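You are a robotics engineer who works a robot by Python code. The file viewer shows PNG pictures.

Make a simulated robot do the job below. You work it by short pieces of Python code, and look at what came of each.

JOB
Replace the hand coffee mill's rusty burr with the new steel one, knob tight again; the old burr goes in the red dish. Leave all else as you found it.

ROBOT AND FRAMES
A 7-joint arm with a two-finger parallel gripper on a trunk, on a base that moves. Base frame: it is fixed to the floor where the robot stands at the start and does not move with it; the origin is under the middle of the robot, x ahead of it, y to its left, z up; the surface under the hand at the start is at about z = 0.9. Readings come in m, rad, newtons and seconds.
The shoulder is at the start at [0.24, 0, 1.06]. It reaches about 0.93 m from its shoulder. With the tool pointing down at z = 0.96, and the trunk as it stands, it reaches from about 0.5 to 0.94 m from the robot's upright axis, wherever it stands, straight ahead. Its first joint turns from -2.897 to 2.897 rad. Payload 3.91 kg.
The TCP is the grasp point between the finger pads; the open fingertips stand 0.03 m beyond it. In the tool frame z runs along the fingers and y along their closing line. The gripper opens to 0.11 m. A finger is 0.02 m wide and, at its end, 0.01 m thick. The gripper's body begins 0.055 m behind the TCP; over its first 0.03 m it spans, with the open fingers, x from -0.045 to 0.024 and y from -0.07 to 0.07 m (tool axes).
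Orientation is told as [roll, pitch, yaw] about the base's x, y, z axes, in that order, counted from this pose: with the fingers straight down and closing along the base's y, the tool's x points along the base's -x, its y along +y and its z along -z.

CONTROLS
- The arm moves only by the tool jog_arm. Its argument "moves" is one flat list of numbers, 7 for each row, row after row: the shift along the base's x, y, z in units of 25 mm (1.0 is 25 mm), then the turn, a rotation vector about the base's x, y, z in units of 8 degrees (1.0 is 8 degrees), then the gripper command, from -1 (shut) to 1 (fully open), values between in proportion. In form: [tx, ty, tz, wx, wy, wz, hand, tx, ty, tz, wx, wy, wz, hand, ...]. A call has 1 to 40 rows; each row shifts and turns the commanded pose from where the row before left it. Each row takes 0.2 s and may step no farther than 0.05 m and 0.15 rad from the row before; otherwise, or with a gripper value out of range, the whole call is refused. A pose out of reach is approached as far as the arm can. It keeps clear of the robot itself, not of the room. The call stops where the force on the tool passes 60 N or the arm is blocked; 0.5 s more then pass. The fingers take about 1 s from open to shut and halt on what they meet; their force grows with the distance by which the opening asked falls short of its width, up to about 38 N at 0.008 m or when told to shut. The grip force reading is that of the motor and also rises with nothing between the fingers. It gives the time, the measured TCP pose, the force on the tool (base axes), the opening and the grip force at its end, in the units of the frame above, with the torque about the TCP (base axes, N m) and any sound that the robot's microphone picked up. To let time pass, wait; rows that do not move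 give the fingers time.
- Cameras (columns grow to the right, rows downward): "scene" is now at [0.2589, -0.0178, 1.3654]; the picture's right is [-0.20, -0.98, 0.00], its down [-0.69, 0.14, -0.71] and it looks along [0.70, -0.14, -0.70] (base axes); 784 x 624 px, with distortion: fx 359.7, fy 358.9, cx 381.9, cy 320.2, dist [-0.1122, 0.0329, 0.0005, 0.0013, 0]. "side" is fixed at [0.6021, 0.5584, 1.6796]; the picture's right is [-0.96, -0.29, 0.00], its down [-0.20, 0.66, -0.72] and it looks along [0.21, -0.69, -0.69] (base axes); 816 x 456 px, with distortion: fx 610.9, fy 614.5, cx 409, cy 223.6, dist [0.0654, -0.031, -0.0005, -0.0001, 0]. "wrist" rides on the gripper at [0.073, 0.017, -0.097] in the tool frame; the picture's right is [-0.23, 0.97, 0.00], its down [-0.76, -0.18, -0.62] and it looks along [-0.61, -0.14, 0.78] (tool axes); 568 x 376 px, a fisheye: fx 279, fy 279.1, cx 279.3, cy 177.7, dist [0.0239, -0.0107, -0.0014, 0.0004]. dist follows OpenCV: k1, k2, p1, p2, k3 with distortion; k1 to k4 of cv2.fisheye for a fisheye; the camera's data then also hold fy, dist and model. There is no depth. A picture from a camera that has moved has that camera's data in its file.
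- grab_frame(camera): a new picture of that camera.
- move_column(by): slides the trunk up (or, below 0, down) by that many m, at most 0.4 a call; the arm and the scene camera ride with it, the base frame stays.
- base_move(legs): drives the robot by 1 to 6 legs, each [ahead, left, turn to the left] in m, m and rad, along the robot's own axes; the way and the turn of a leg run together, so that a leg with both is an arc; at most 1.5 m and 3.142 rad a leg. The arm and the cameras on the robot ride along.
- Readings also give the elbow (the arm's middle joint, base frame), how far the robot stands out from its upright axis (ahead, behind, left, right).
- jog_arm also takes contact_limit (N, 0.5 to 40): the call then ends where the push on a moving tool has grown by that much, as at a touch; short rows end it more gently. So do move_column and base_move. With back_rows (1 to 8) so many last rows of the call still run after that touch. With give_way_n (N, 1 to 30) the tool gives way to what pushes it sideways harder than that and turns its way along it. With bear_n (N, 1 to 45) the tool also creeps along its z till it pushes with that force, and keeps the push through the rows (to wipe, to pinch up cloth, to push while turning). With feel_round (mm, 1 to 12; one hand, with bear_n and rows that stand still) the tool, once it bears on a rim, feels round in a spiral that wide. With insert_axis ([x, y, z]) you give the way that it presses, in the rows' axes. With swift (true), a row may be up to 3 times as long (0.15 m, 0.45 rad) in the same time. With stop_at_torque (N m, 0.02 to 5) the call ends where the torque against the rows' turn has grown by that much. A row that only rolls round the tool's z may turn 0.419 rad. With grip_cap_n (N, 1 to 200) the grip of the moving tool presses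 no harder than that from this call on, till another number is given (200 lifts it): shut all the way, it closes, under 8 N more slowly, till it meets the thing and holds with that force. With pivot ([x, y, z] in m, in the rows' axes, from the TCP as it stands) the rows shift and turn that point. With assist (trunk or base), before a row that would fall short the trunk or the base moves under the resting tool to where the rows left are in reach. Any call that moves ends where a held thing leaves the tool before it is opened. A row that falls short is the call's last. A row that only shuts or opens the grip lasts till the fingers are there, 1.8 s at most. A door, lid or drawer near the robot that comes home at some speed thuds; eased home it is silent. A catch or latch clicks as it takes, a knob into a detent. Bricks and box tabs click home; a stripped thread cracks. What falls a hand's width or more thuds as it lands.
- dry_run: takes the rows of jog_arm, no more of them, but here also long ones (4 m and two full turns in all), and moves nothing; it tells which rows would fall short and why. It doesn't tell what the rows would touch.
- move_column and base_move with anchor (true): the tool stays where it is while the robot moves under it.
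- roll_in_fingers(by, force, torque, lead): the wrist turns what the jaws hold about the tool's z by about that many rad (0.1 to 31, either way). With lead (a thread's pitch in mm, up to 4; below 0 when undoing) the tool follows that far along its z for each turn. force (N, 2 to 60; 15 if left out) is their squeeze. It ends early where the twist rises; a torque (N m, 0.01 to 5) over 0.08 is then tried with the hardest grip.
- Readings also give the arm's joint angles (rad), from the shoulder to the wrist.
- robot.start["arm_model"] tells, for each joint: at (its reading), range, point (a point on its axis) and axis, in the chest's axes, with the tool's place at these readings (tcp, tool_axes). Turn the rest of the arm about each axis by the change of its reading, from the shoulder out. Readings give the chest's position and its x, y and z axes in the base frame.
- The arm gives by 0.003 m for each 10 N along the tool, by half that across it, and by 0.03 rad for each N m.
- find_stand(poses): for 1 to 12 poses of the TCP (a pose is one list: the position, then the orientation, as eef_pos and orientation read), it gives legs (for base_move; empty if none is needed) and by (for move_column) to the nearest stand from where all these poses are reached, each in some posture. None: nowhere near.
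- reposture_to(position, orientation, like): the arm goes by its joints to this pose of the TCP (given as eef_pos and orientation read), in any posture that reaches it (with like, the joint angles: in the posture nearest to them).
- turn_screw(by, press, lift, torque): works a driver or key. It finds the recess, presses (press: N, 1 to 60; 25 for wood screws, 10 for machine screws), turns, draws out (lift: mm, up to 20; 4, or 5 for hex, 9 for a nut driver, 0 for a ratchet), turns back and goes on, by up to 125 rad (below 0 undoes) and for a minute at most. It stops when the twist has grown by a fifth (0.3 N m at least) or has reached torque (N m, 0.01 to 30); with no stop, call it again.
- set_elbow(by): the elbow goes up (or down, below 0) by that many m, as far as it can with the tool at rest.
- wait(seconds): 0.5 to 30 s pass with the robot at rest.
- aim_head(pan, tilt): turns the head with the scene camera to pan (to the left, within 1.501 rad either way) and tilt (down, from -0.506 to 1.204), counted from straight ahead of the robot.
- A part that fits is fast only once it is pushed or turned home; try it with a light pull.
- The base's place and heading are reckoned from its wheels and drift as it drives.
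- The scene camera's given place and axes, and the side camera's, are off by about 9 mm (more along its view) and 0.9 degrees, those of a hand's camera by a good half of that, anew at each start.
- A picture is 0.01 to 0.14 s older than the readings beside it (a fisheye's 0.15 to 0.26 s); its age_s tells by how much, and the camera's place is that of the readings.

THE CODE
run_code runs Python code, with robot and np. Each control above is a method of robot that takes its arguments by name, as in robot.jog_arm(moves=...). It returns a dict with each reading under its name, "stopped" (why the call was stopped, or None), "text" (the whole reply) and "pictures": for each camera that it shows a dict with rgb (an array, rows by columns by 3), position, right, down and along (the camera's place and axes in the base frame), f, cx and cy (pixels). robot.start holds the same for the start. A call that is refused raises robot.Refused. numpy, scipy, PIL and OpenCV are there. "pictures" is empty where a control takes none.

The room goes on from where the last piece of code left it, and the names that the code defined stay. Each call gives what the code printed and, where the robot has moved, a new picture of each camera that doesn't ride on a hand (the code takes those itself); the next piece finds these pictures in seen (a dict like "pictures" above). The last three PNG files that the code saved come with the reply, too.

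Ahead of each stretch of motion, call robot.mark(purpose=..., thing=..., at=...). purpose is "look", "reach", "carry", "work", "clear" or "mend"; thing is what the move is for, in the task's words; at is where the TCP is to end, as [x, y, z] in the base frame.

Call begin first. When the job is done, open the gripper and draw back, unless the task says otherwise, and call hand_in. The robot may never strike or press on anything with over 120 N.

Request:
begin()

```text
The code runs in /workdir/runs/start0.
clock: 0.0
eef_pos: [0.5548, -0.0214, 1.2316]
orientation: [0.0, 0.0, 0.0]
force: [0.3, -0.4, 0.7]
torque: [0.0, -0.02, 0.01]
grip_width: 0.1099
finger_force: 0.0
joint angles: [1.229, 2.096, -0.834, 1.843, -0.785, 2.011, -2.138]
elbow: [0.3646, -0.2733, 1.2591]
trunk travel left (down, up): [-0.575, 0.107]
robot x, y, heading: [0.0014, 0.003, 0.003]
stands out: [0.605, 0.34, 0.34, 0.345]
chest position: [0.1391, -0.0007, 1.0602]
chest axes: [[1.0, 0.0, 0.0], [0.0, 1.0, 0.0], [0.0, 0.0, 1.0]]
head pan, tilt: [-0.197, 0.78]
at 0 s; pictures: scene, side
```

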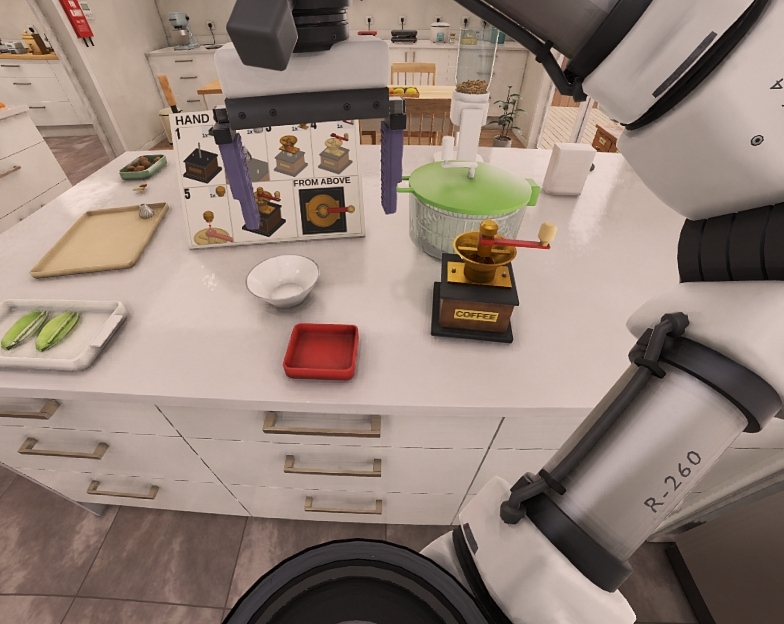

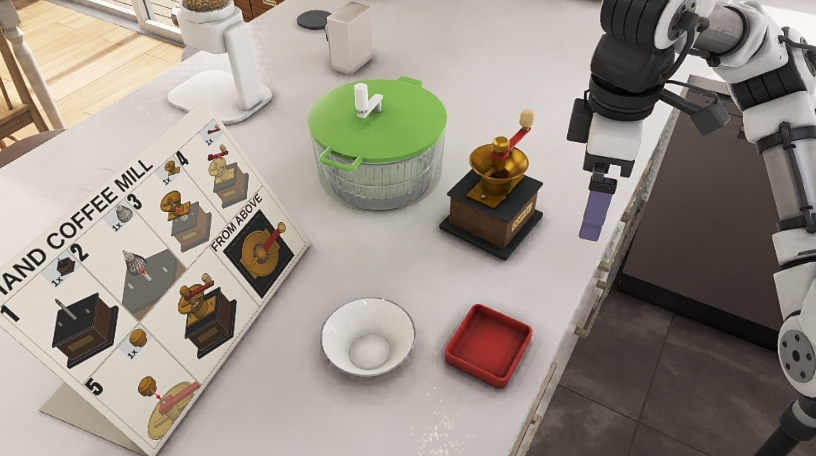

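```python
import numpy as np, cv2, os
from PIL import Image
print(robot.start.keys())
for k,v in robot.start.items():
    if k not in('pictures','text'): print(k,v)
P=robot.start['pictures']
for c,p in P.items():
    print(c,{k:(v if k!='rgb' else v.shape) for k,v in p.items()})
def crop(img,x0,y0,x1,y1,s,name):
    a=img[y0:y1,x0:x1]
    a=cv2.resize(a,None,fx=s,fy=s,interpolation=cv2.INTER_CUBIC)
    Image.fromarray(a).save(name)
w=robot.grab_frame(camera='wrist')
print(w.keys()); print({k:(v if k!='rgb' else v.shape) for k,v in w['pictures']['wrist'].items()})
crop(w['pictures']['wrist']['rgb'],0,0,568,376,2,'w0.png')
crop(P['side']['rgb'],0,100,320,456,3.5,'card.png')
crop(P['scene']['rgb'],100,90,400,260,4,'card2.png')
```

```text
dict_keys(['stopped', 'text', 'clock', 'eef_pos', 'orientation', 'force', 'torque', 'grip_width', 'finger_force', 'joint angles', 'elbow', 'trunk travel left (down, up)', 'robot x, y, heading', 'stands out', 'chest position', 'chest axes', 'head pan, tilt', 'pictures', 'arm_model'])
stopped None
clock 0.0
eef_pos [0.5548, -0.0214, 1.2316]
orientation [0.0, 0.0, 0.0]
force [0.3, -0.4, 0.7]
torque [0.0, -0.02, 0.01]
grip_width 0.1099
finger_force 0.0
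joint angles [1.229, 2.096, -0.834, 1.843, -0.785, 2.011, -2.138]
elbow [0.3646, -0.2733, 1.2591]
trunk travel left (down, up) [-0.575, 0.107]
robot x, y, heading [0.0014, 0.003, 0.003]
stands out [0.605, 0.34, 0.34, 0.345]
chest position [0.1391, -0.0007, 1.0602]
chest axes [[1.0, 0.0, 0.0], [0.0, 1.0, 0.0], [0.0, 0.0, 1.0]]
head pan, tilt [-0.197, 0.78]
arm_model {'at': [1.22941, 2.09701, -0.83357, 1.84237, -0.78592, 2.00992, -2.13733], 'range': [[-2.86234, 2.86234], [-1.15192, 2.16421], [-2.56563, 2.56563], [0.03491, 2.56563], [-2.86234, 2.86234], [-2.00713, 2.00713], [-3.00197, 3.00197]], 'point': [[0.1, 0.0, 0.1], [0.1, 0.0, 0.0], [0.1313, -0.088, 0.0542], [0.2248, -0.2734, 0.2013], [0.2962, -0.2077, 0.2729], [0.415, -0.0207, 0.377], [0.415, -0.0207, 0.307]], 'axis': [[0.0, 0.0, -1.0], [-0.9423, -0.3348, 0.0], [0.2895, -0.8148, 0.5022], [-0.7579, 0.1253, 0.6402], [0.4855, 0.7638, 0.4252], [-0.8439, 0.5365, -0.0002], [0.0002, -0.0001, -1.0]], 'slides': [False, False, False, False, False, False, False], 'tcp': [0.4151, -0.0208, 0.172], 'tool_axes': [[-1.0, -0.0002, -0.0002], [-0.0002, 1.0, -0.0001], [0.0002, -0.0001, -1.0]]}
scene {'position': array([ 0.2589, -0.0178,  1.3654]), 'right': array([-0.1955, -0.9807,  0.    ]), 'down': array([-0.6898,  0.1375, -0.7108]), 'along': array([ 0.6971, -0.139 , -0.7034]), 'f': 359.7, 'cx': 381.9, 'cy': 320.2, 'fy': 358.9, 'dist': array([-0.1122,  0.0329,  0.0005,  0.0013,  0.    ]), 'model': 'radial', 'age_s': 0.027, 'rgb': (624, 784, 3)}
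wrist {'position': array([ 0.4819, -0.0041,  1.3286]), 'right': array([2.269e-01, 9.739e-01, 1.000e-04]), 'down': array([ 0.7611, -0.1774,  0.6239]), 'along': array([ 0.6077, -0.1416, -0.7815]), 'f': 279.0, 'cx': 279.3, 'cy': 177.7, 'fy': 279.1, 'dist': array([ 0.0239, -0.0107, -0.0014,  0.0004]), 'model': 'fisheye', 'age_s': 0.169, 'rgb': (376, 568, 3)}
side {'position': array([0.6021, 0.5584, 1.6796]), 'right': array([-0.9572, -0.2896,  0.    ]), 'down': array([-0.1997,  0.6601, -0.7242]), 'along': array([ 0.2097, -0.6931, -0.6896]), 'f': 610.9, 'cx': 409.0, 'cy': 223.6, 'fy': 614.5, 'dist': array([ 0.0654, -0.031 , -0.0005, -0.0001,  0.    ]), 'model': 'radial', 'age_s': 0.113, 'rgb': (456, 816, 3)}
dict_keys(['stopped', 'text', 'taken', 'pictures'])
{'position': array([ 0.4819, -0.0041,  1.3286]), 'right': array([2.269e-01, 9.739e-01, 1.000e-04]), 'down': array([ 0.7611, -0.1774,  0.6239]), 'along': array([ 0.6077, -0.1416, -0.7815]), 'f': 279.0, 'cx': 279.3, 'cy': 177.7, 'fy': 279.1, 'dist': array([ 0.0239, -0.0107, -0.0014,  0.0004]), 'model': 'fisheye', 'age_s': 0.169, 'rgb': (376, 568, 3)}
at 0 s; pictures: w0.png, card.png, card2.png
```

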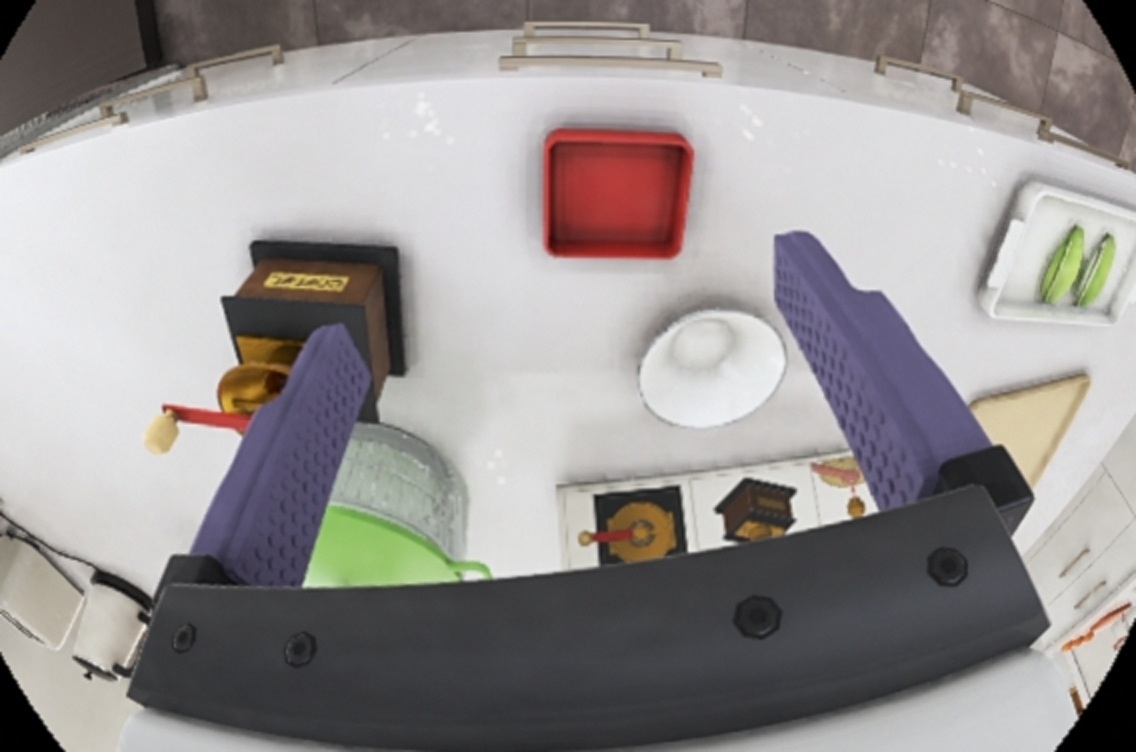

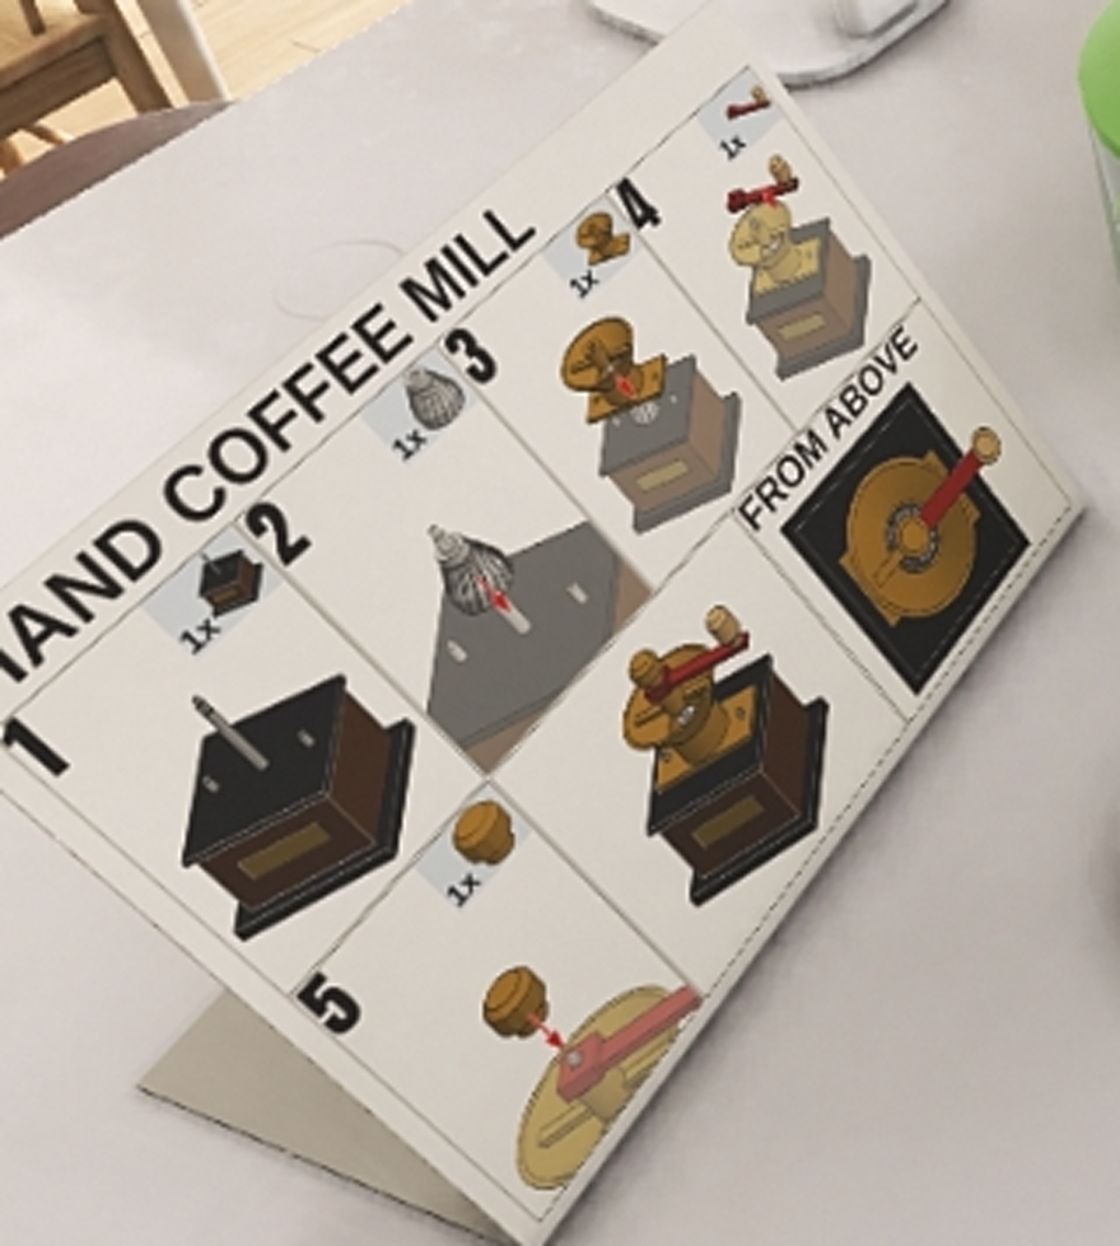

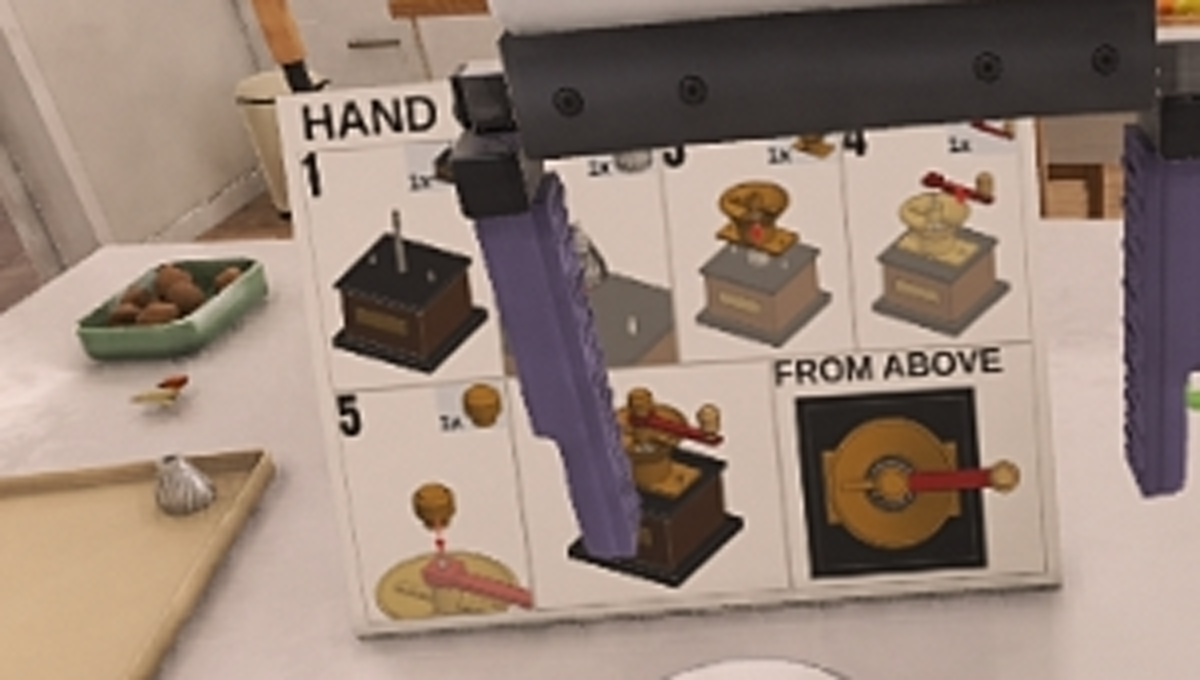

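```python
def ray(p,u,v):
    K=np.array([[p['f'],0,p['cx']],[0,p.get('fy',p['f']),p['cy']],[0,0,1.]])
    pt=np.array([[[u,v]]],float)
    if p['model']=='fisheye':
        n=cv2.fisheye.undistortPoints(pt,K,np.array(p['dist'],float))[0,0]
    else:
        n=cv2.undistortPointsIter(pt,K,np.array(p['dist'],float),None,None,(3,100,1e-9))[0,0]
    d=n[0]*np.array(p['right'])+n[1]*np.array(p['down'])+np.array(p['along'])
    return np.array(p['position']),d/np.linalg.norm(d)
def onz(p,u,v,z):
    o,d=ray(p,u,v); return o+d*(z-o[2])/d[2]
def proj(p,X):
    X=np.atleast_2d(np.array(X,float))
    R=np.array([p['right'],p['down'],p['along']])
    c=(X-np.array(p['position']))@R.T
    K=np.array([[p['f'],0,p['cx']],[0,p.get('fy',p['f']),p['cy']],[0,0,1.]])
    if p['model']=='fisheye':
        r=np.hypot(c[:,0],c[:,1]); th=np.arctan2(r,c[:,2]); k=p['dist']
        td=th*(1+k[0]*th**2+k[1]*th**4+k[2]*th**6+k[3]*th**8)
        s=td/np.maximum(r,1e-12)
        return np.stack([K[0,0]*c[:,0]*s+K[0,2],K[1,1]*c[:,1]*s+K[1,2]],1)
    return cv2.projectPoints(c,np.zeros(3),np.zeros(3),K,np.array(p['dist'],float))[0][:,0]
def tri(obs):
    A=np.zeros((3,3));b=np.zeros(3);rs=[]
    for p,u,v in obs:
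        o,d=ray(p,u,v);M=np.eye(3)-np.outer(d,d);A+=M;b+=M@o;rs.append((o,M))
    X=np.linalg.solve(A,b)
    return X,[round(float(np.linalg.norm(M@(X-o))),4) for o,M in rs]
def gcrop(img,x0,y0,x1,y1,s,name,step=10,pts=None,gam=1.0):
    a=img[y0:y1,x0:x1]
    if gam!=1: a=(255*(a/255.)**gam).astype(np.uint8)
    a=cv2.resize(a,None,fx=s,fy=s,interpolation=cv2.INTER_CUBIC).copy()
    for x in range((x0+step-1)//step*step,x1,step):
        X=int((x-x0+.5)*s); cv2.line(a,(X,0),(X,8),(0,0,255),1); cv2.putText(a,str(x),(X-12,20),0,.38,(0,0,255),1)
    for y in range((y0+step-1)//step*step,y1,step):
        Y=int((y-y0+.5)*s); cv2.line(a,(0,Y),(8,Y),(0,0,255),1); cv2.putText(a,str(y),(10,Y+4),0,.38,(0,0,255),1)
    if pts is not None:
        for u,v in pts:
            if np.isfinite(u) and abs(u)<5000 and abs(v)<5000: cv2.circle(a,(int((u-x0+.5)*s),int((v-y0+.5)*s)),1,(0,255,0),-1)
    Image.fromarray(a).save(name)
S0=P['scene'];D0=P['side'];W0=w['pictures']['wrist']
gcrop(S0['rgb'],420,210,570,350,7,'a.png',gam=.7)
gcrop(D0['rgb'],430,100,560,265,7,'b.png',gam=.7)
gcrop(S0['rgb'],120,190,180,230,14,'c.png',step=5)
```

```text
at 0 s; pictures: a.png, b.png, c.png
```

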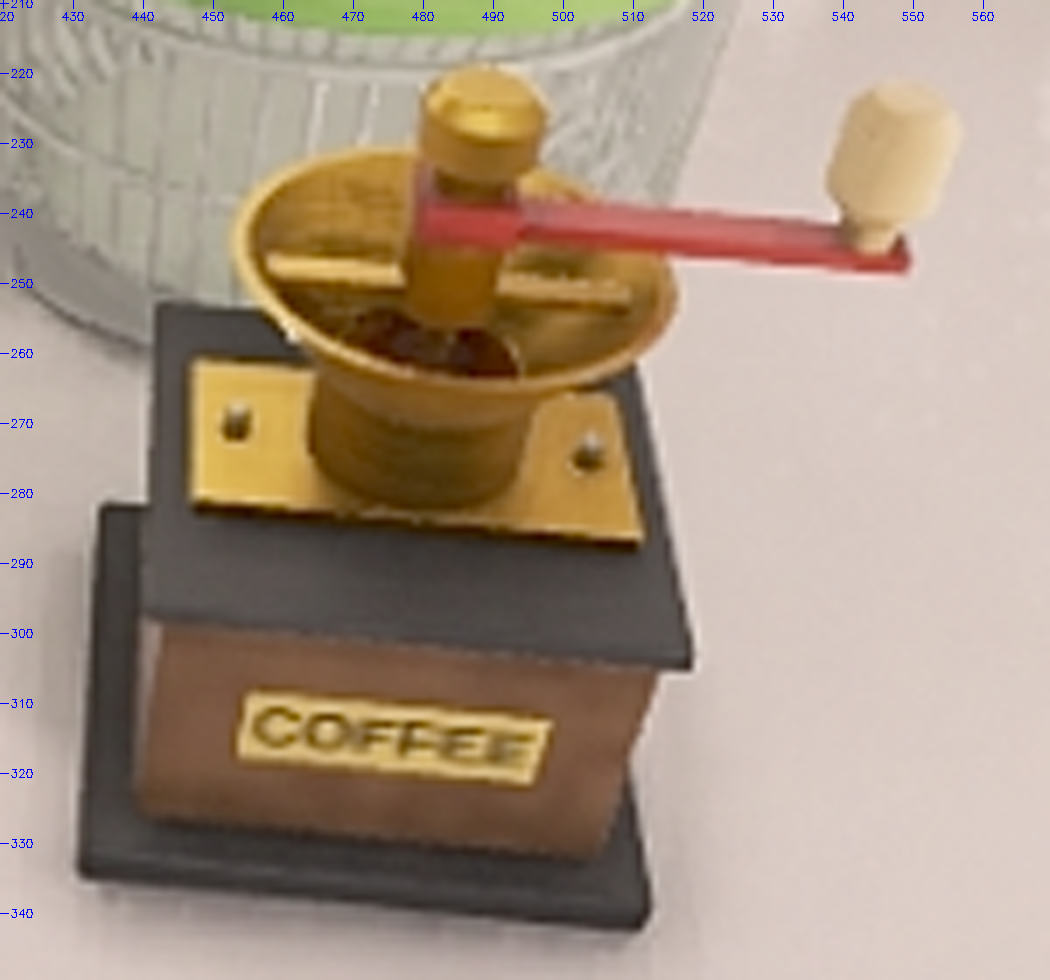

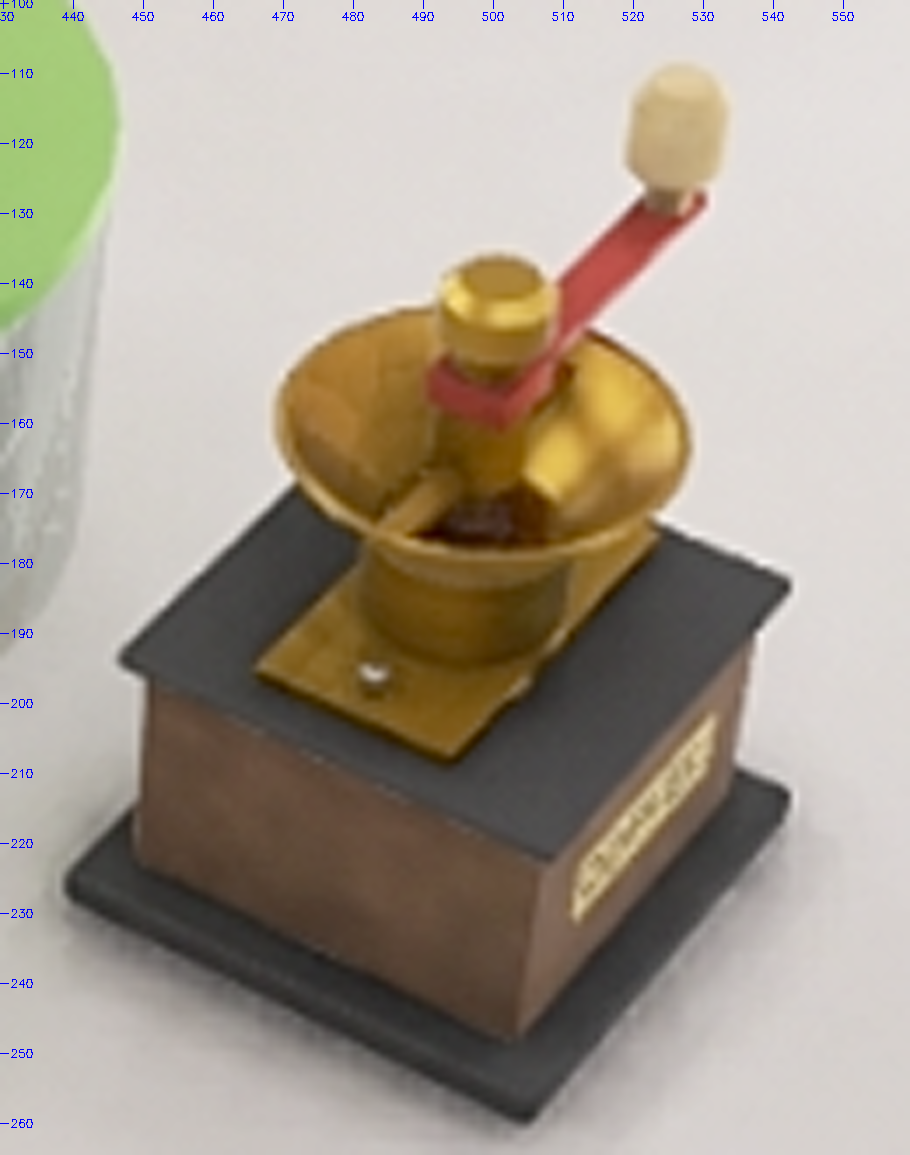

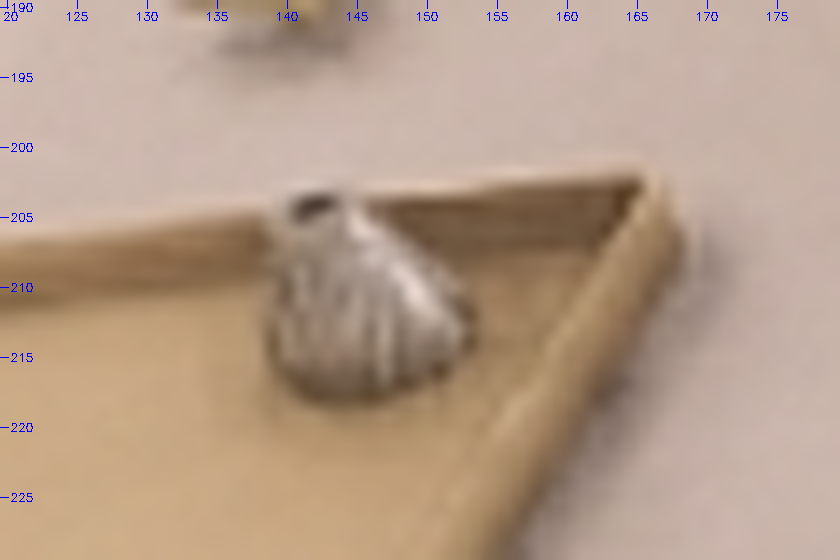

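```python
pts={'knobtop':((489,223),(500.7,139.5)),
'woodtop':((549.3,224),(527.5,111)),
'pinL':((453.5,268),(483,195.5)),
'topFL':((440,297.5),(508,222)),
'topFR':((518.3,304),(542.5,183)),
'topBL':((442,253),(446.5,193.5)),
'plateFL':((447,281),(494.5,207.5)),
'plateBL':((447,261),(466,195)),
'plateFR':((511,286.5),(523.5,176)),
'baseFLbot':((431,335.3),(505,260)),
'baseFRbot':((512,342.3),(542.5,215.5)),
}
for k,(a,b) in pts.items():
    X,r=tri([(S0,*a),(D0,*b)]);print(k,X.round(4),r)
print('burr',onz(S0,146,213,0.905))
for nm,uv in {'dish':(322,352),'bowl':(283,290),'trayc':[(166,205),(131,267),(32,277),(72,216)],'cardb':[(190,249),(365,236)]}.items():
    for q in np.atleast_2d(uv): print(nm,onz(S0,*q,0.9).round(3))
print(onz(D0,488,348,0.905),onz(D0,369,352,0.905))
# rectify card from the side view
src=np.float32([[-22,321],[215,119],[301,243],[154,449]])
gcrop(W0['rgb'],60,105,220,240,7,'a.png',gam=.7)
M=cv2.getPerspectiveTransform(src,np.float32([[0,0],[1400,0],[1400,900],[0,900]]))
Image.fromarray(cv2.warpPerspective(D0['rgb'],M,(1400,900),flags=cv2.INTER_CUBIC)).save('b.png')
```

```text
knobtop [ 0.6959 -0.2663  1.0944] [0.0035, 0.0035]
woodtop [ 0.6662 -0.3483  1.1023] [0.0035, 0.0035]
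pinL [ 0.7098 -0.227   1.0051] [0.0044, 0.0044]
topFL [ 0.659  -0.1892  0.9905] [0.0033, 0.0033]
topFR [ 0.6187 -0.3042  0.992 ] [0.0039, 0.0039]
topBL [ 0.7732 -0.2291  0.9923] [0.0046, 0.0046]
plateFL [ 0.686  -0.2086  0.9993] [0.0038, 0.0038]
plateBL [ 0.7385 -0.2262  0.9995] [0.0042, 0.0042]
plateFR [ 0.6532 -0.3062  0.9987] [0.0044, 0.0044]
baseFLbot [ 0.654  -0.181   0.9097] [0.0034, 0.0034]
baseFRbot [ 0.6079 -0.3102  0.9124] [0.0041, 0.0041]
burr [1.27156289 0.46351782 0.905     ]
dish [0.665 0.005 0.9  ]
bowl [0.845 0.07  0.9  ]
trayc [1.319 0.42  0.9  ]
trayc [1.006 0.426 0.9  ]
trayc [1.021 0.663 0.9  ]
trayc [1.328 0.701 0.9  ]
cardb [1.051 0.297 0.9  ]
cardb [ 1.014 -0.126  0.9  ]
[0.64477093 0.00485436 0.905     ] [0.81459762 0.06383919 0.905     ]
at 0 s; pictures: a.png, b.png
```

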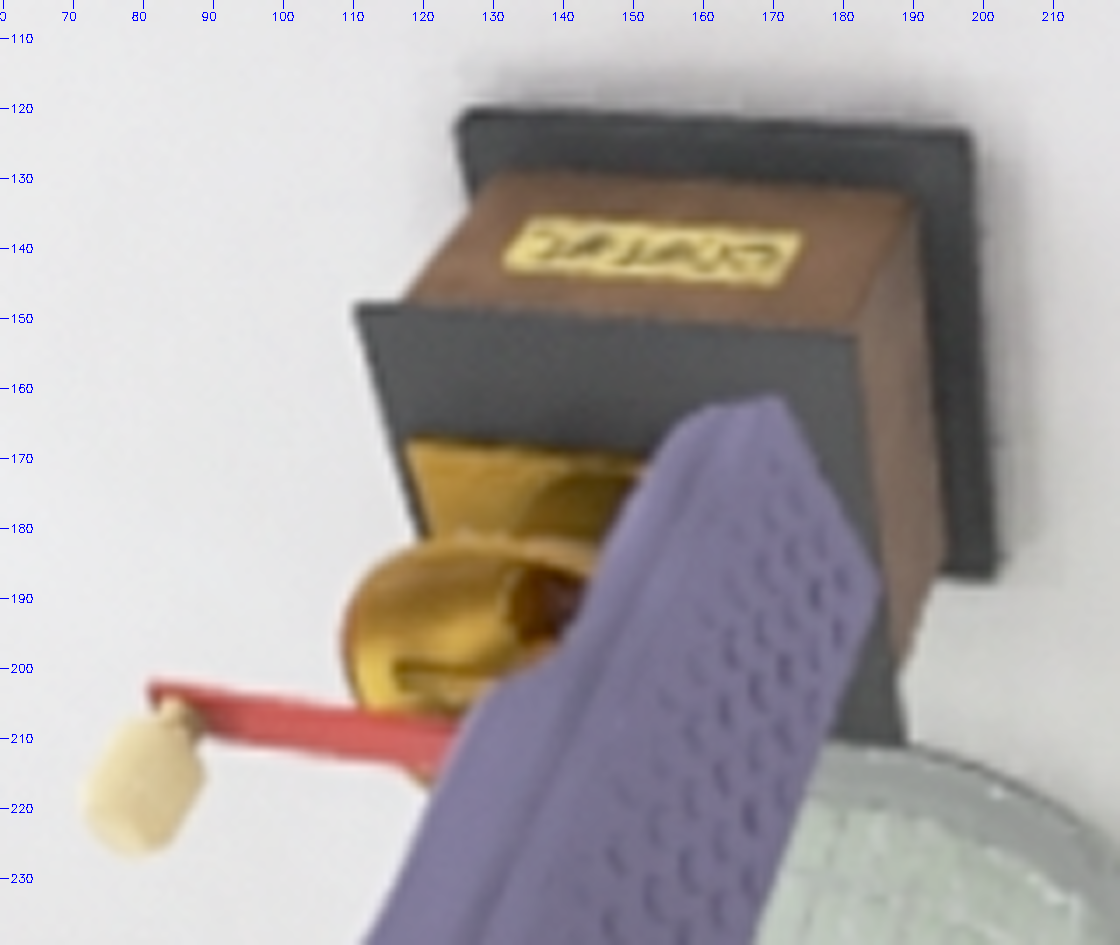

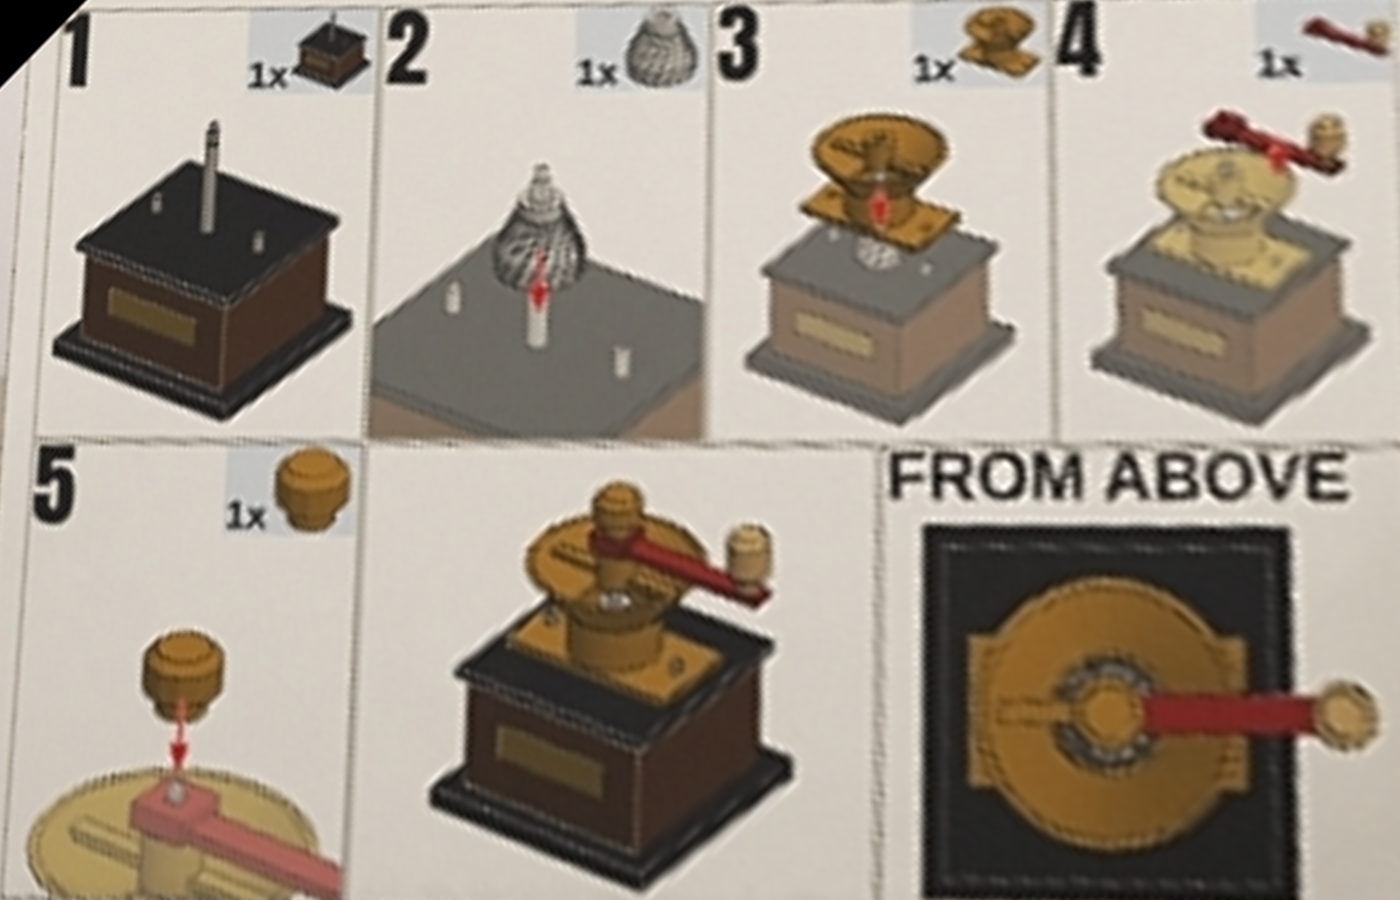

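```python
from scipy.spatial.transform import Rotation as Rot, Slerp
from scipy.optimize import least_squares
R0=np.diag([-1.,1,-1])
def Rof(o): return Rot.from_euler('xyz',o).as_matrix()@R0
st={'r':robot.start,'g':0.11}
def G(w): return float(np.clip(w/0.055-1,-1,1))
def show(r,full=False):
    if full: print(r['text'])
    else: print('t',r.get('clock'),'pos',r['eef_pos'],'ori',r['orientation'],'F',r['force'],'T',r['torque'],'w',r['grip_width'],'ff',r['finger_force'],'stop',r['stopped'])
def upd(r,full=False):
    st['r']=r; show(r,full); return r
def cur(): return np.array(st['r']['eef_pos']),np.array(st['r']['orientation'])
def rows_from(ps,Rs,gs,p0,Rq):
    rows=[]
    for p,R,g in zip(ps,Rs,gs):
        rows+=list((p-p0)/0.025)+list((R*Rq.inv()).as_rotvec()/np.radians(8))+[G(g)]
        p0,Rq=p,R
    return [float(x) for x in rows]
def plan(way,ori=None,w=None,v=0.035,wv=0.13,blend=0.04,rot_span=(0,1),g_span=(0,1),n=None,start=None):
    """smooth path through waypoints (corners rounded), eased in time"""
    p0,o0=cur() if start is None else (np.array(start[0],float),np.array(start[1],float))
    way=[p0]+[np.array(q,float) for q in np.atleast_2d(way)]
    pts=[way[0]]
    for i in range(1,len(way)-1):
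        a,b,c=way[i-1],way[i],way[i+1]
        la,lc=np.linalg.norm(a-b),np.linalg.norm(c-b)
        A=b+(a-b)/la*min(blend,la*(.5 if i>1 else .9));C=b+(c-b)/lc*min(blend,lc*(.5 if i<len(way)-2 else .9))
        for t in np.linspace(0,1,12): pts.append((1-t)**2*A+2*t*(1-t)*b+t*t*C)
    pts.append(way[-1]);pts=np.array(pts)
    s=np.r_[0,np.cumsum(np.linalg.norm(np.diff(pts,axis=0),axis=1)+1e-9)]
    Ra=Rot.from_euler('xyz',o0);Rb=Ra if ori is None else Rot.from_euler('xyz',ori)
    rv=(Rb*Ra.inv()).as_rotvec();ang=np.linalg.norm(rv)
    def ease(t,a=0.25):
        t=np.clip(t,0,1);vm=1/(1-a)
        return np.where(t<a,vm*t*t/(2*a),np.where(t>1-a,1-vm*(1-t)**2/(2*a),vm*(t-a/2)))
    if n is None: n=int(max(2,np.ceil(s[-1]/v/0.75),np.ceil(ang/wv/0.75/(rot_span[1]-rot_span[0]))))
    t=np.arange(1,n+1)/n
    ps=np.stack([np.interp(ease(t)*s[-1],s,pts[:,k]) for k in range(3)],1)
    Rs=[Rot.from_rotvec(rv*f)*Ra for f in ease((t-rot_span[0])/(rot_span[1]-rot_span[0]))]
    g0=st['g'];g1=g0 if w is None else w
    gs=[g0+(g1-g0)*f for f in np.clip((t-g_span[0])/(g_span[1]-g_span[0]),0,1)]
    return rows_from(ps,Rs,gs,p0,Ra),g1
def go(way,ori=None,w=None,kw={},full=False,**k):
    rows,g1=plan(way,ori,w,**k)
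    r=robot.jog_arm(moves=rows,**kw); st['g']=g1
    return upd(r,full)
views={}
def snap(name,cams=('wrist',)):
    for c in cams:
        p=robot.grab_frame(camera=c)['pictures'][c]
        p['tcp'],p['ori']=cur(); p['base']=st['r']['robot x, y, heading']; p['gw']=st['r']['grip_width'];p['cam']=c
        views[name+'_'+c]=p
    return views[name+'_'+cams[0]]
for nm,p,c in(('0_scene',S0,'scene'),('0_side',D0,'side'),('0_wrist',W0,'wrist')):
    p['tcp'],p['ori']=cur();p['cam']=c;p['gw']=0.11;views[nm]=p
YAW=np.radians(-109.3)
rows,_=plan([[0.696,-0.264,1.21],[0.696,-0.264,1.10]],[0,0,YAW],0.06)
print(len(rows)//7, robot.dry_run(moves=rows)['text'])
for uv in [(125,152),(60,192),(0,234),(0,388),(300,401),(600,408),(630,153)]: print(uv,onz(S0,*uv,0.905).round(3))
print(robot.find_stand(poses=[[1.27,0.46,0.96,0,0,0]])['text'])
```

```text
20 would fall short: row 2, 3, 4, 5, 6, 7, 8, 9, 10, 11, 12, 13 (row 2: the arm would meet the robot's body; short by 0.008 m and 0.035 rad; another posture of the arm reaches the last pose; with assist the robot looks for a place from which the rows are in reach)
(125, 152) [1.866 0.719 0.905]
(60, 192) [1.516 0.817 0.905]
(0, 234) [1.255 0.86  0.905]
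(0, 388) [0.683 0.546 0.905]
(300, 401) [0.57  0.045 0.905]
(600, 408) [ 0.465 -0.395  0.905]
(630, 153) [ 1.446 -1.25   0.905]
legs: None
by: None
at 0 s; pictures: scene, side
```

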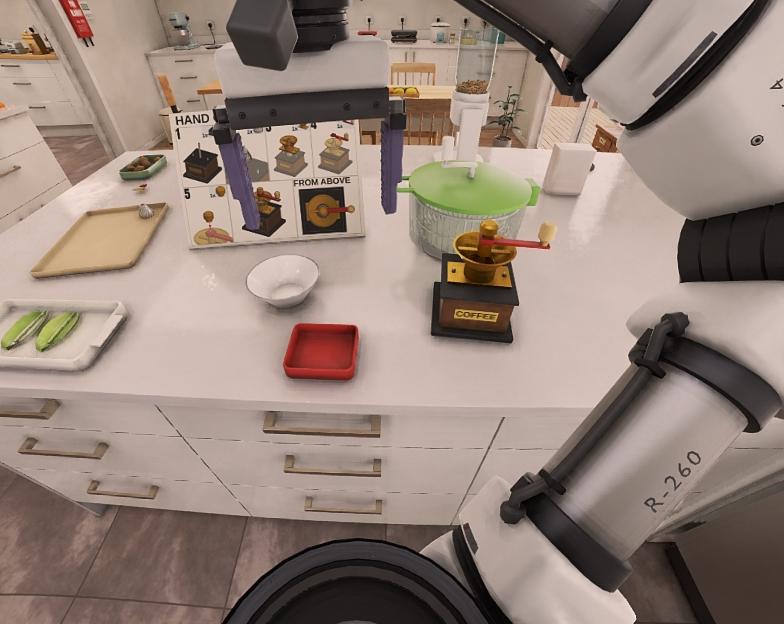

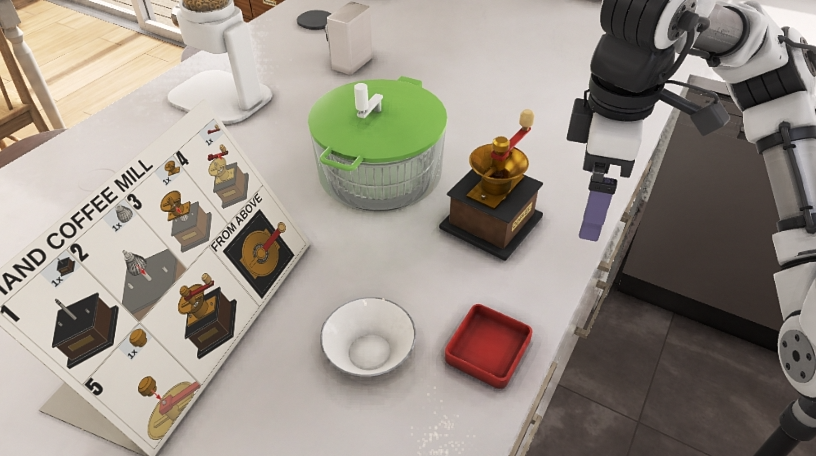

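```python
for way,rs,yw in [([[0.696,-0.264,1.21],[0.696,-0.264,1.10]],(0.3,1),YAW),([[0.696,-0.264,1.21],[0.696,-0.264,1.10]],(0,1),0),([[0.696,-0.264,1.19],[0.696,-0.264,1.10]],(0,1),np.radians(70.7)),
   ([[0.66,-0.06,1.2],[0.696,-0.264,1.19],[0.696,-0.264,1.10]],(0.25,1),YAW),([[0.66,-0.06,1.2],[0.696,-0.264,1.19],[0.696,-0.264,1.10]],(0.0,1),YAW),([[0.696,-0.264,1.17],[0.696,-0.264,1.10]],(0,1),YAW)]:
    rows,_=plan(way,[0,0,yw],0.06,rot_span=rs)
    print(way,rs,round(yw,2),len(rows)//7, robot.dry_run(moves=rows)['text'])
```

```text
[[0.696, -0.264, 1.21], [0.696, -0.264, 1.1]] (0.3, 1) -1.91 28 would fall short: row 3, 4, 5, 6, 7, 8, 9, 10, 11, 12, 13, 14, 15, 16, 17, 18 (row 3: the arm would meet the robot's body; short by 0.006 m and 0.0 rad; another posture of the arm reaches the last pose; with assist the robot looks for a place from which the rows are in reach)
[[0.696, -0.264, 1.21], [0.696, -0.264, 1.1]] (0, 1) 0 15 would fall short: row 2, 3, 4, 5, 6, 7, 8, 9 (row 2: the arm would meet the robot's body; short by 0.013 m and 0.0 rad; another posture of the arm reaches the last pose; with assist the robot looks for a place from which the rows are in reach)
[[0.696, -0.264, 1.19], [0.696, -0.264, 1.1]] (0, 1) 1.23 14 would fall short: row 2, 3, 4, 5, 6, 7, 8, 9 (row 2: the arm would meet the robot's body; short by 0.015 m and 0.052 rad; another posture of the arm reaches the last pose; with assist the robot looks for a place from which the rows are in reach)
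[[0.66, -0.06, 1.2], [0.696, -0.264, 1.19], [0.696, -0.264, 1.1]] (0.25, 1) -1.91 27 every row is in reach
[[0.66, -0.06, 1.2], [0.696, -0.264, 1.19], [0.696, -0.264, 1.1]] (0.0, 1) -1.91 20 every row is in reach
[[0.696, -0.264, 1.17], [0.696, -0.264, 1.1]] (0, 1) -1.91 20 would fall short: row 2, 3, 4, 5, 6, 7, 8, 9, 10, 11, 12, 13, 14 (row 2: the arm would meet the robot's body; short by 0.007 m and 0.035 rad; another posture of the arm reaches the last pose; with assist the robot looks for a place from which the rows are in reach)
at 0 s; pictures: scene, side
```

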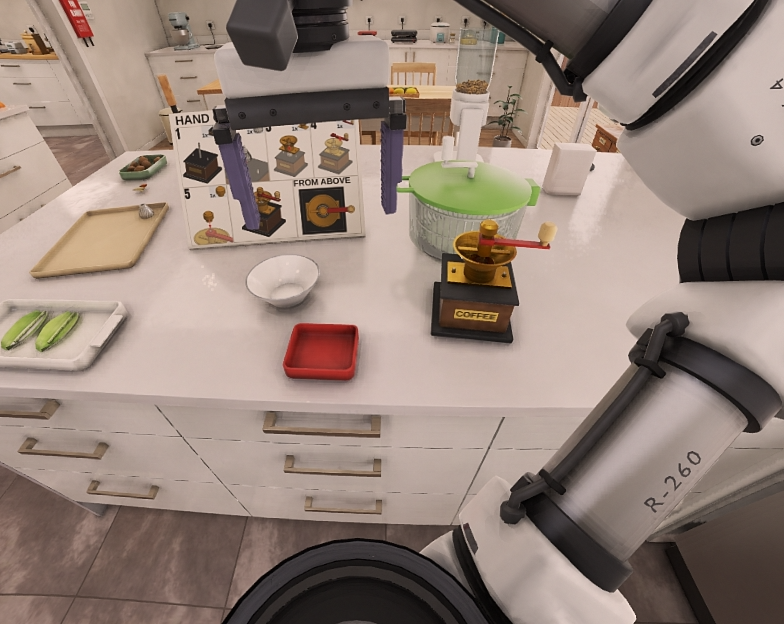

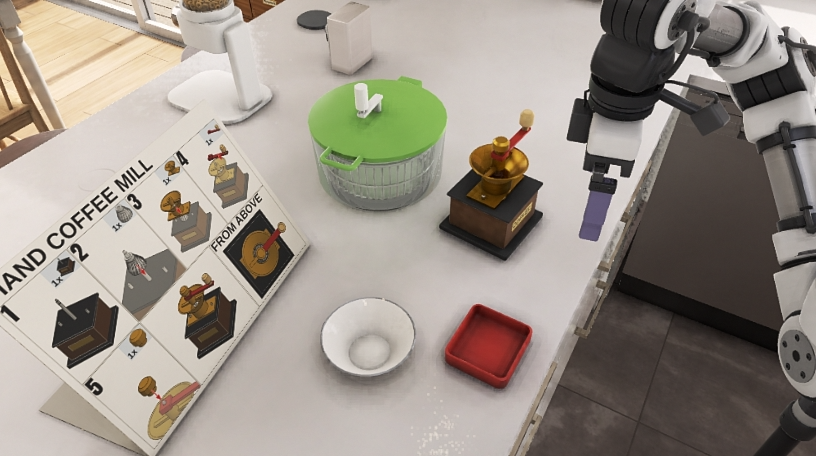

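```python
robot.mark(purpose='reach',thing='knob of the coffee mill',at=[0.696,-0.264,1.10])
go([[0.66,-0.06,1.2],[0.682,-0.18,1.185]],[0,0,np.radians(-62)],0.085,blend=0.08)
snap('1',('wrist','scene','side'))
go([[0.694,-0.262,1.17]],[0,0,YAW],0.065)
snap('2',('wrist','scene','side'))
print(st['r']['joint angles'],st['r']['elbow'],st['r']['chest position'])
gcrop(views['1_wrist']['rgb'],0,0,568,376,2,'a.png',step=50)
gcrop(views['2_wrist']['rgb'],0,0,568,376,2,'b.png',step=50)
```

```text
t 2.9 pos [0.6809, -0.1794, 1.1854] ori [-0.001, 0.005, -1.084] F [0.8, 0.8, -0.4] T [-0.01, -0.03, -0.02] w 0.0852 ff 0.2 stop None
t 5.0 pos [0.6953, -0.2628, 1.1719] ori [-0.002, -0.002, -1.906] F [0.9, -1.2, 0.9] T [-0.01, -0.03, 0.02] w 0.0648 ff 0.0 stop None
[1.281, 2.058, -1.299, 1.314, -1.138, 1.93, -1.052] [0.3641, -0.2893, 1.2382] [0.139, -0.0006, 1.0598]
at 5 s; pictures: scene, side, a.png, b.png
```

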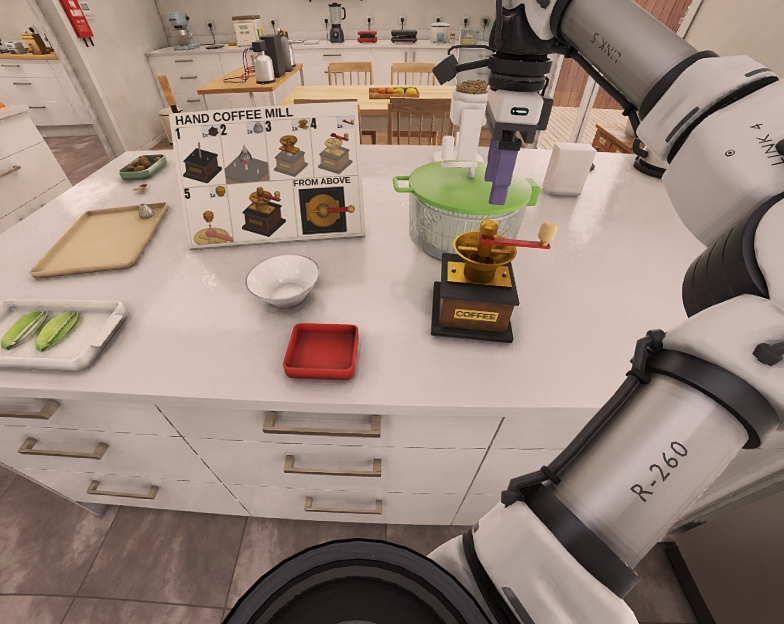

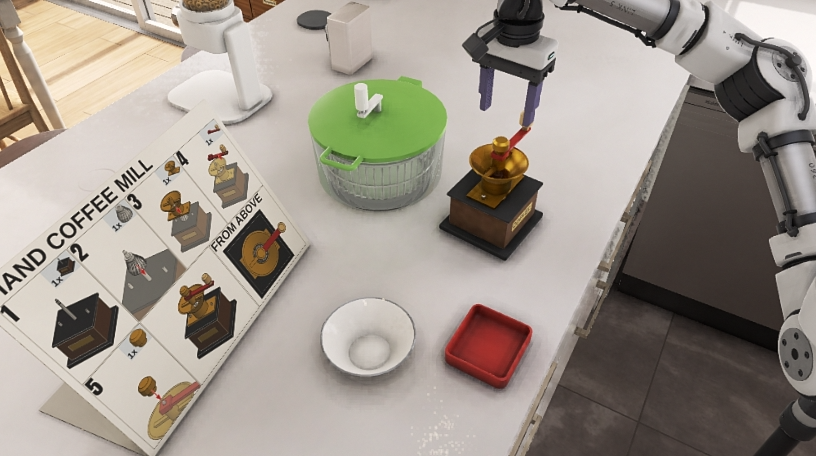

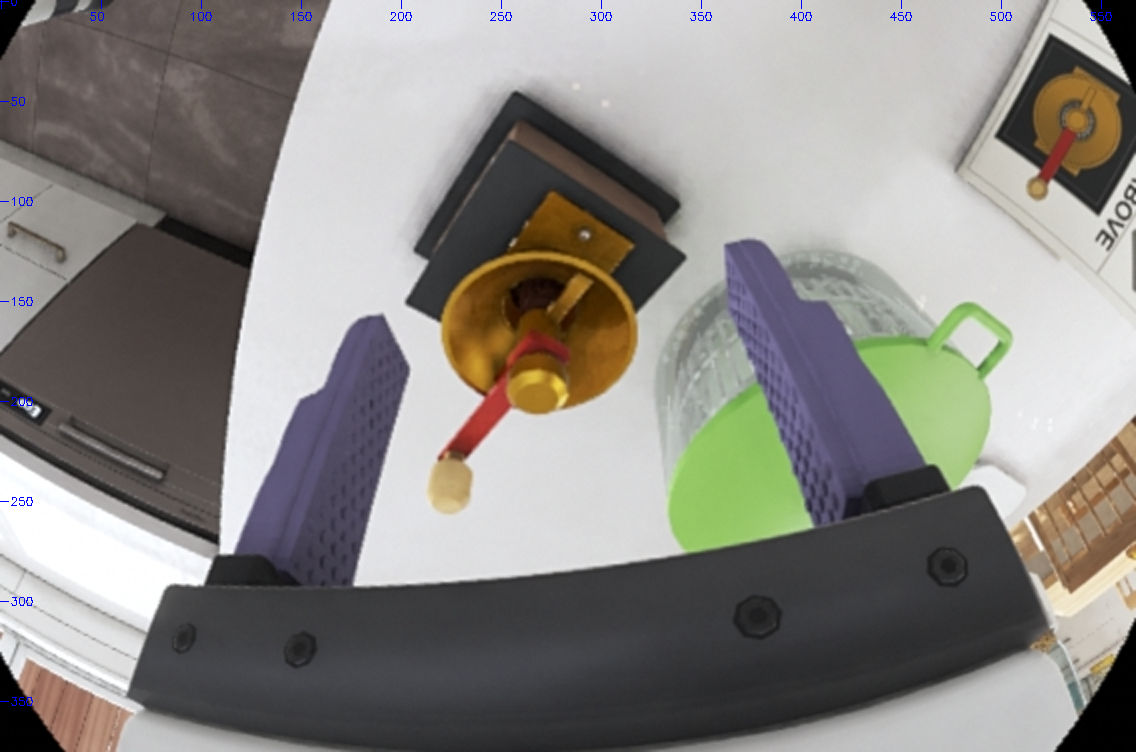

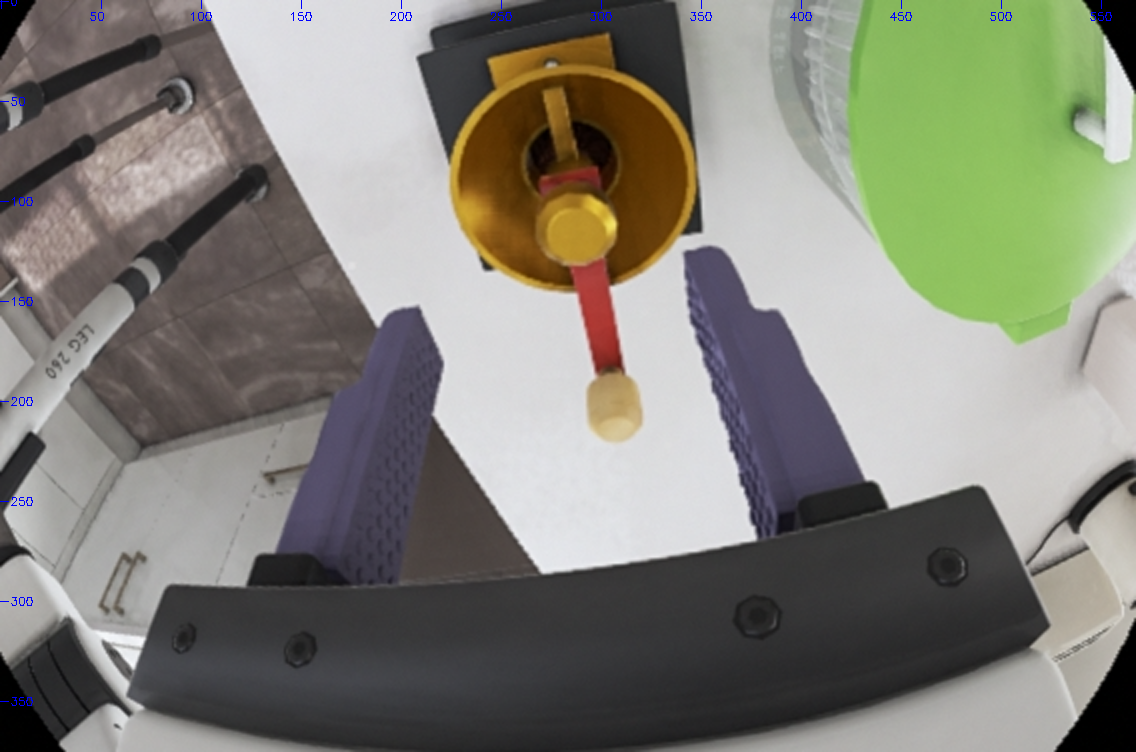

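```python
gcrop(views['1_wrist']['rgb'],190,35,355,265,5,'a.png',gam=.8)
gcrop(views['2_wrist']['rgb'],195,0,375,230,5,'b.png',gam=.8)
for k in ('0_wrist','1_wrist','2_wrist'):
    p=views[k];R=Rof(p['ori'])
    print(k,(R.T@(p['position']-p['tcp'])).round(4),(R.T@p['right']).round(4),(R.T@p['along']).round(4))
for k in ('0_scene','1_scene','2_scene'):
    p=views[k];print(p['position'],p['along'])
```

```text
0_wrist [ 0.0729  0.0173 -0.097 ] [-2.269e-01  9.739e-01 -1.000e-04] [-0.6077 -0.1416  0.7815]
1_wrist [ 0.0727  0.0176 -0.0973] [-0.2271  0.9739 -0.0017] [-0.6068 -0.1401  0.7823]
2_wrist [ 0.0723  0.0151 -0.0964] [-0.2298  0.9733  0.0012] [-0.6056 -0.144   0.7826]
[ 0.2589 -0.0178  1.3654] [ 0.6971 -0.139  -0.7034]
[ 0.2589 -0.0177  1.3656] [ 0.6971 -0.139  -0.7034]
[ 0.2588 -0.0177  1.3651] [ 0.6972 -0.139  -0.7033]
at 5 s; pictures: a.png, b.png
```

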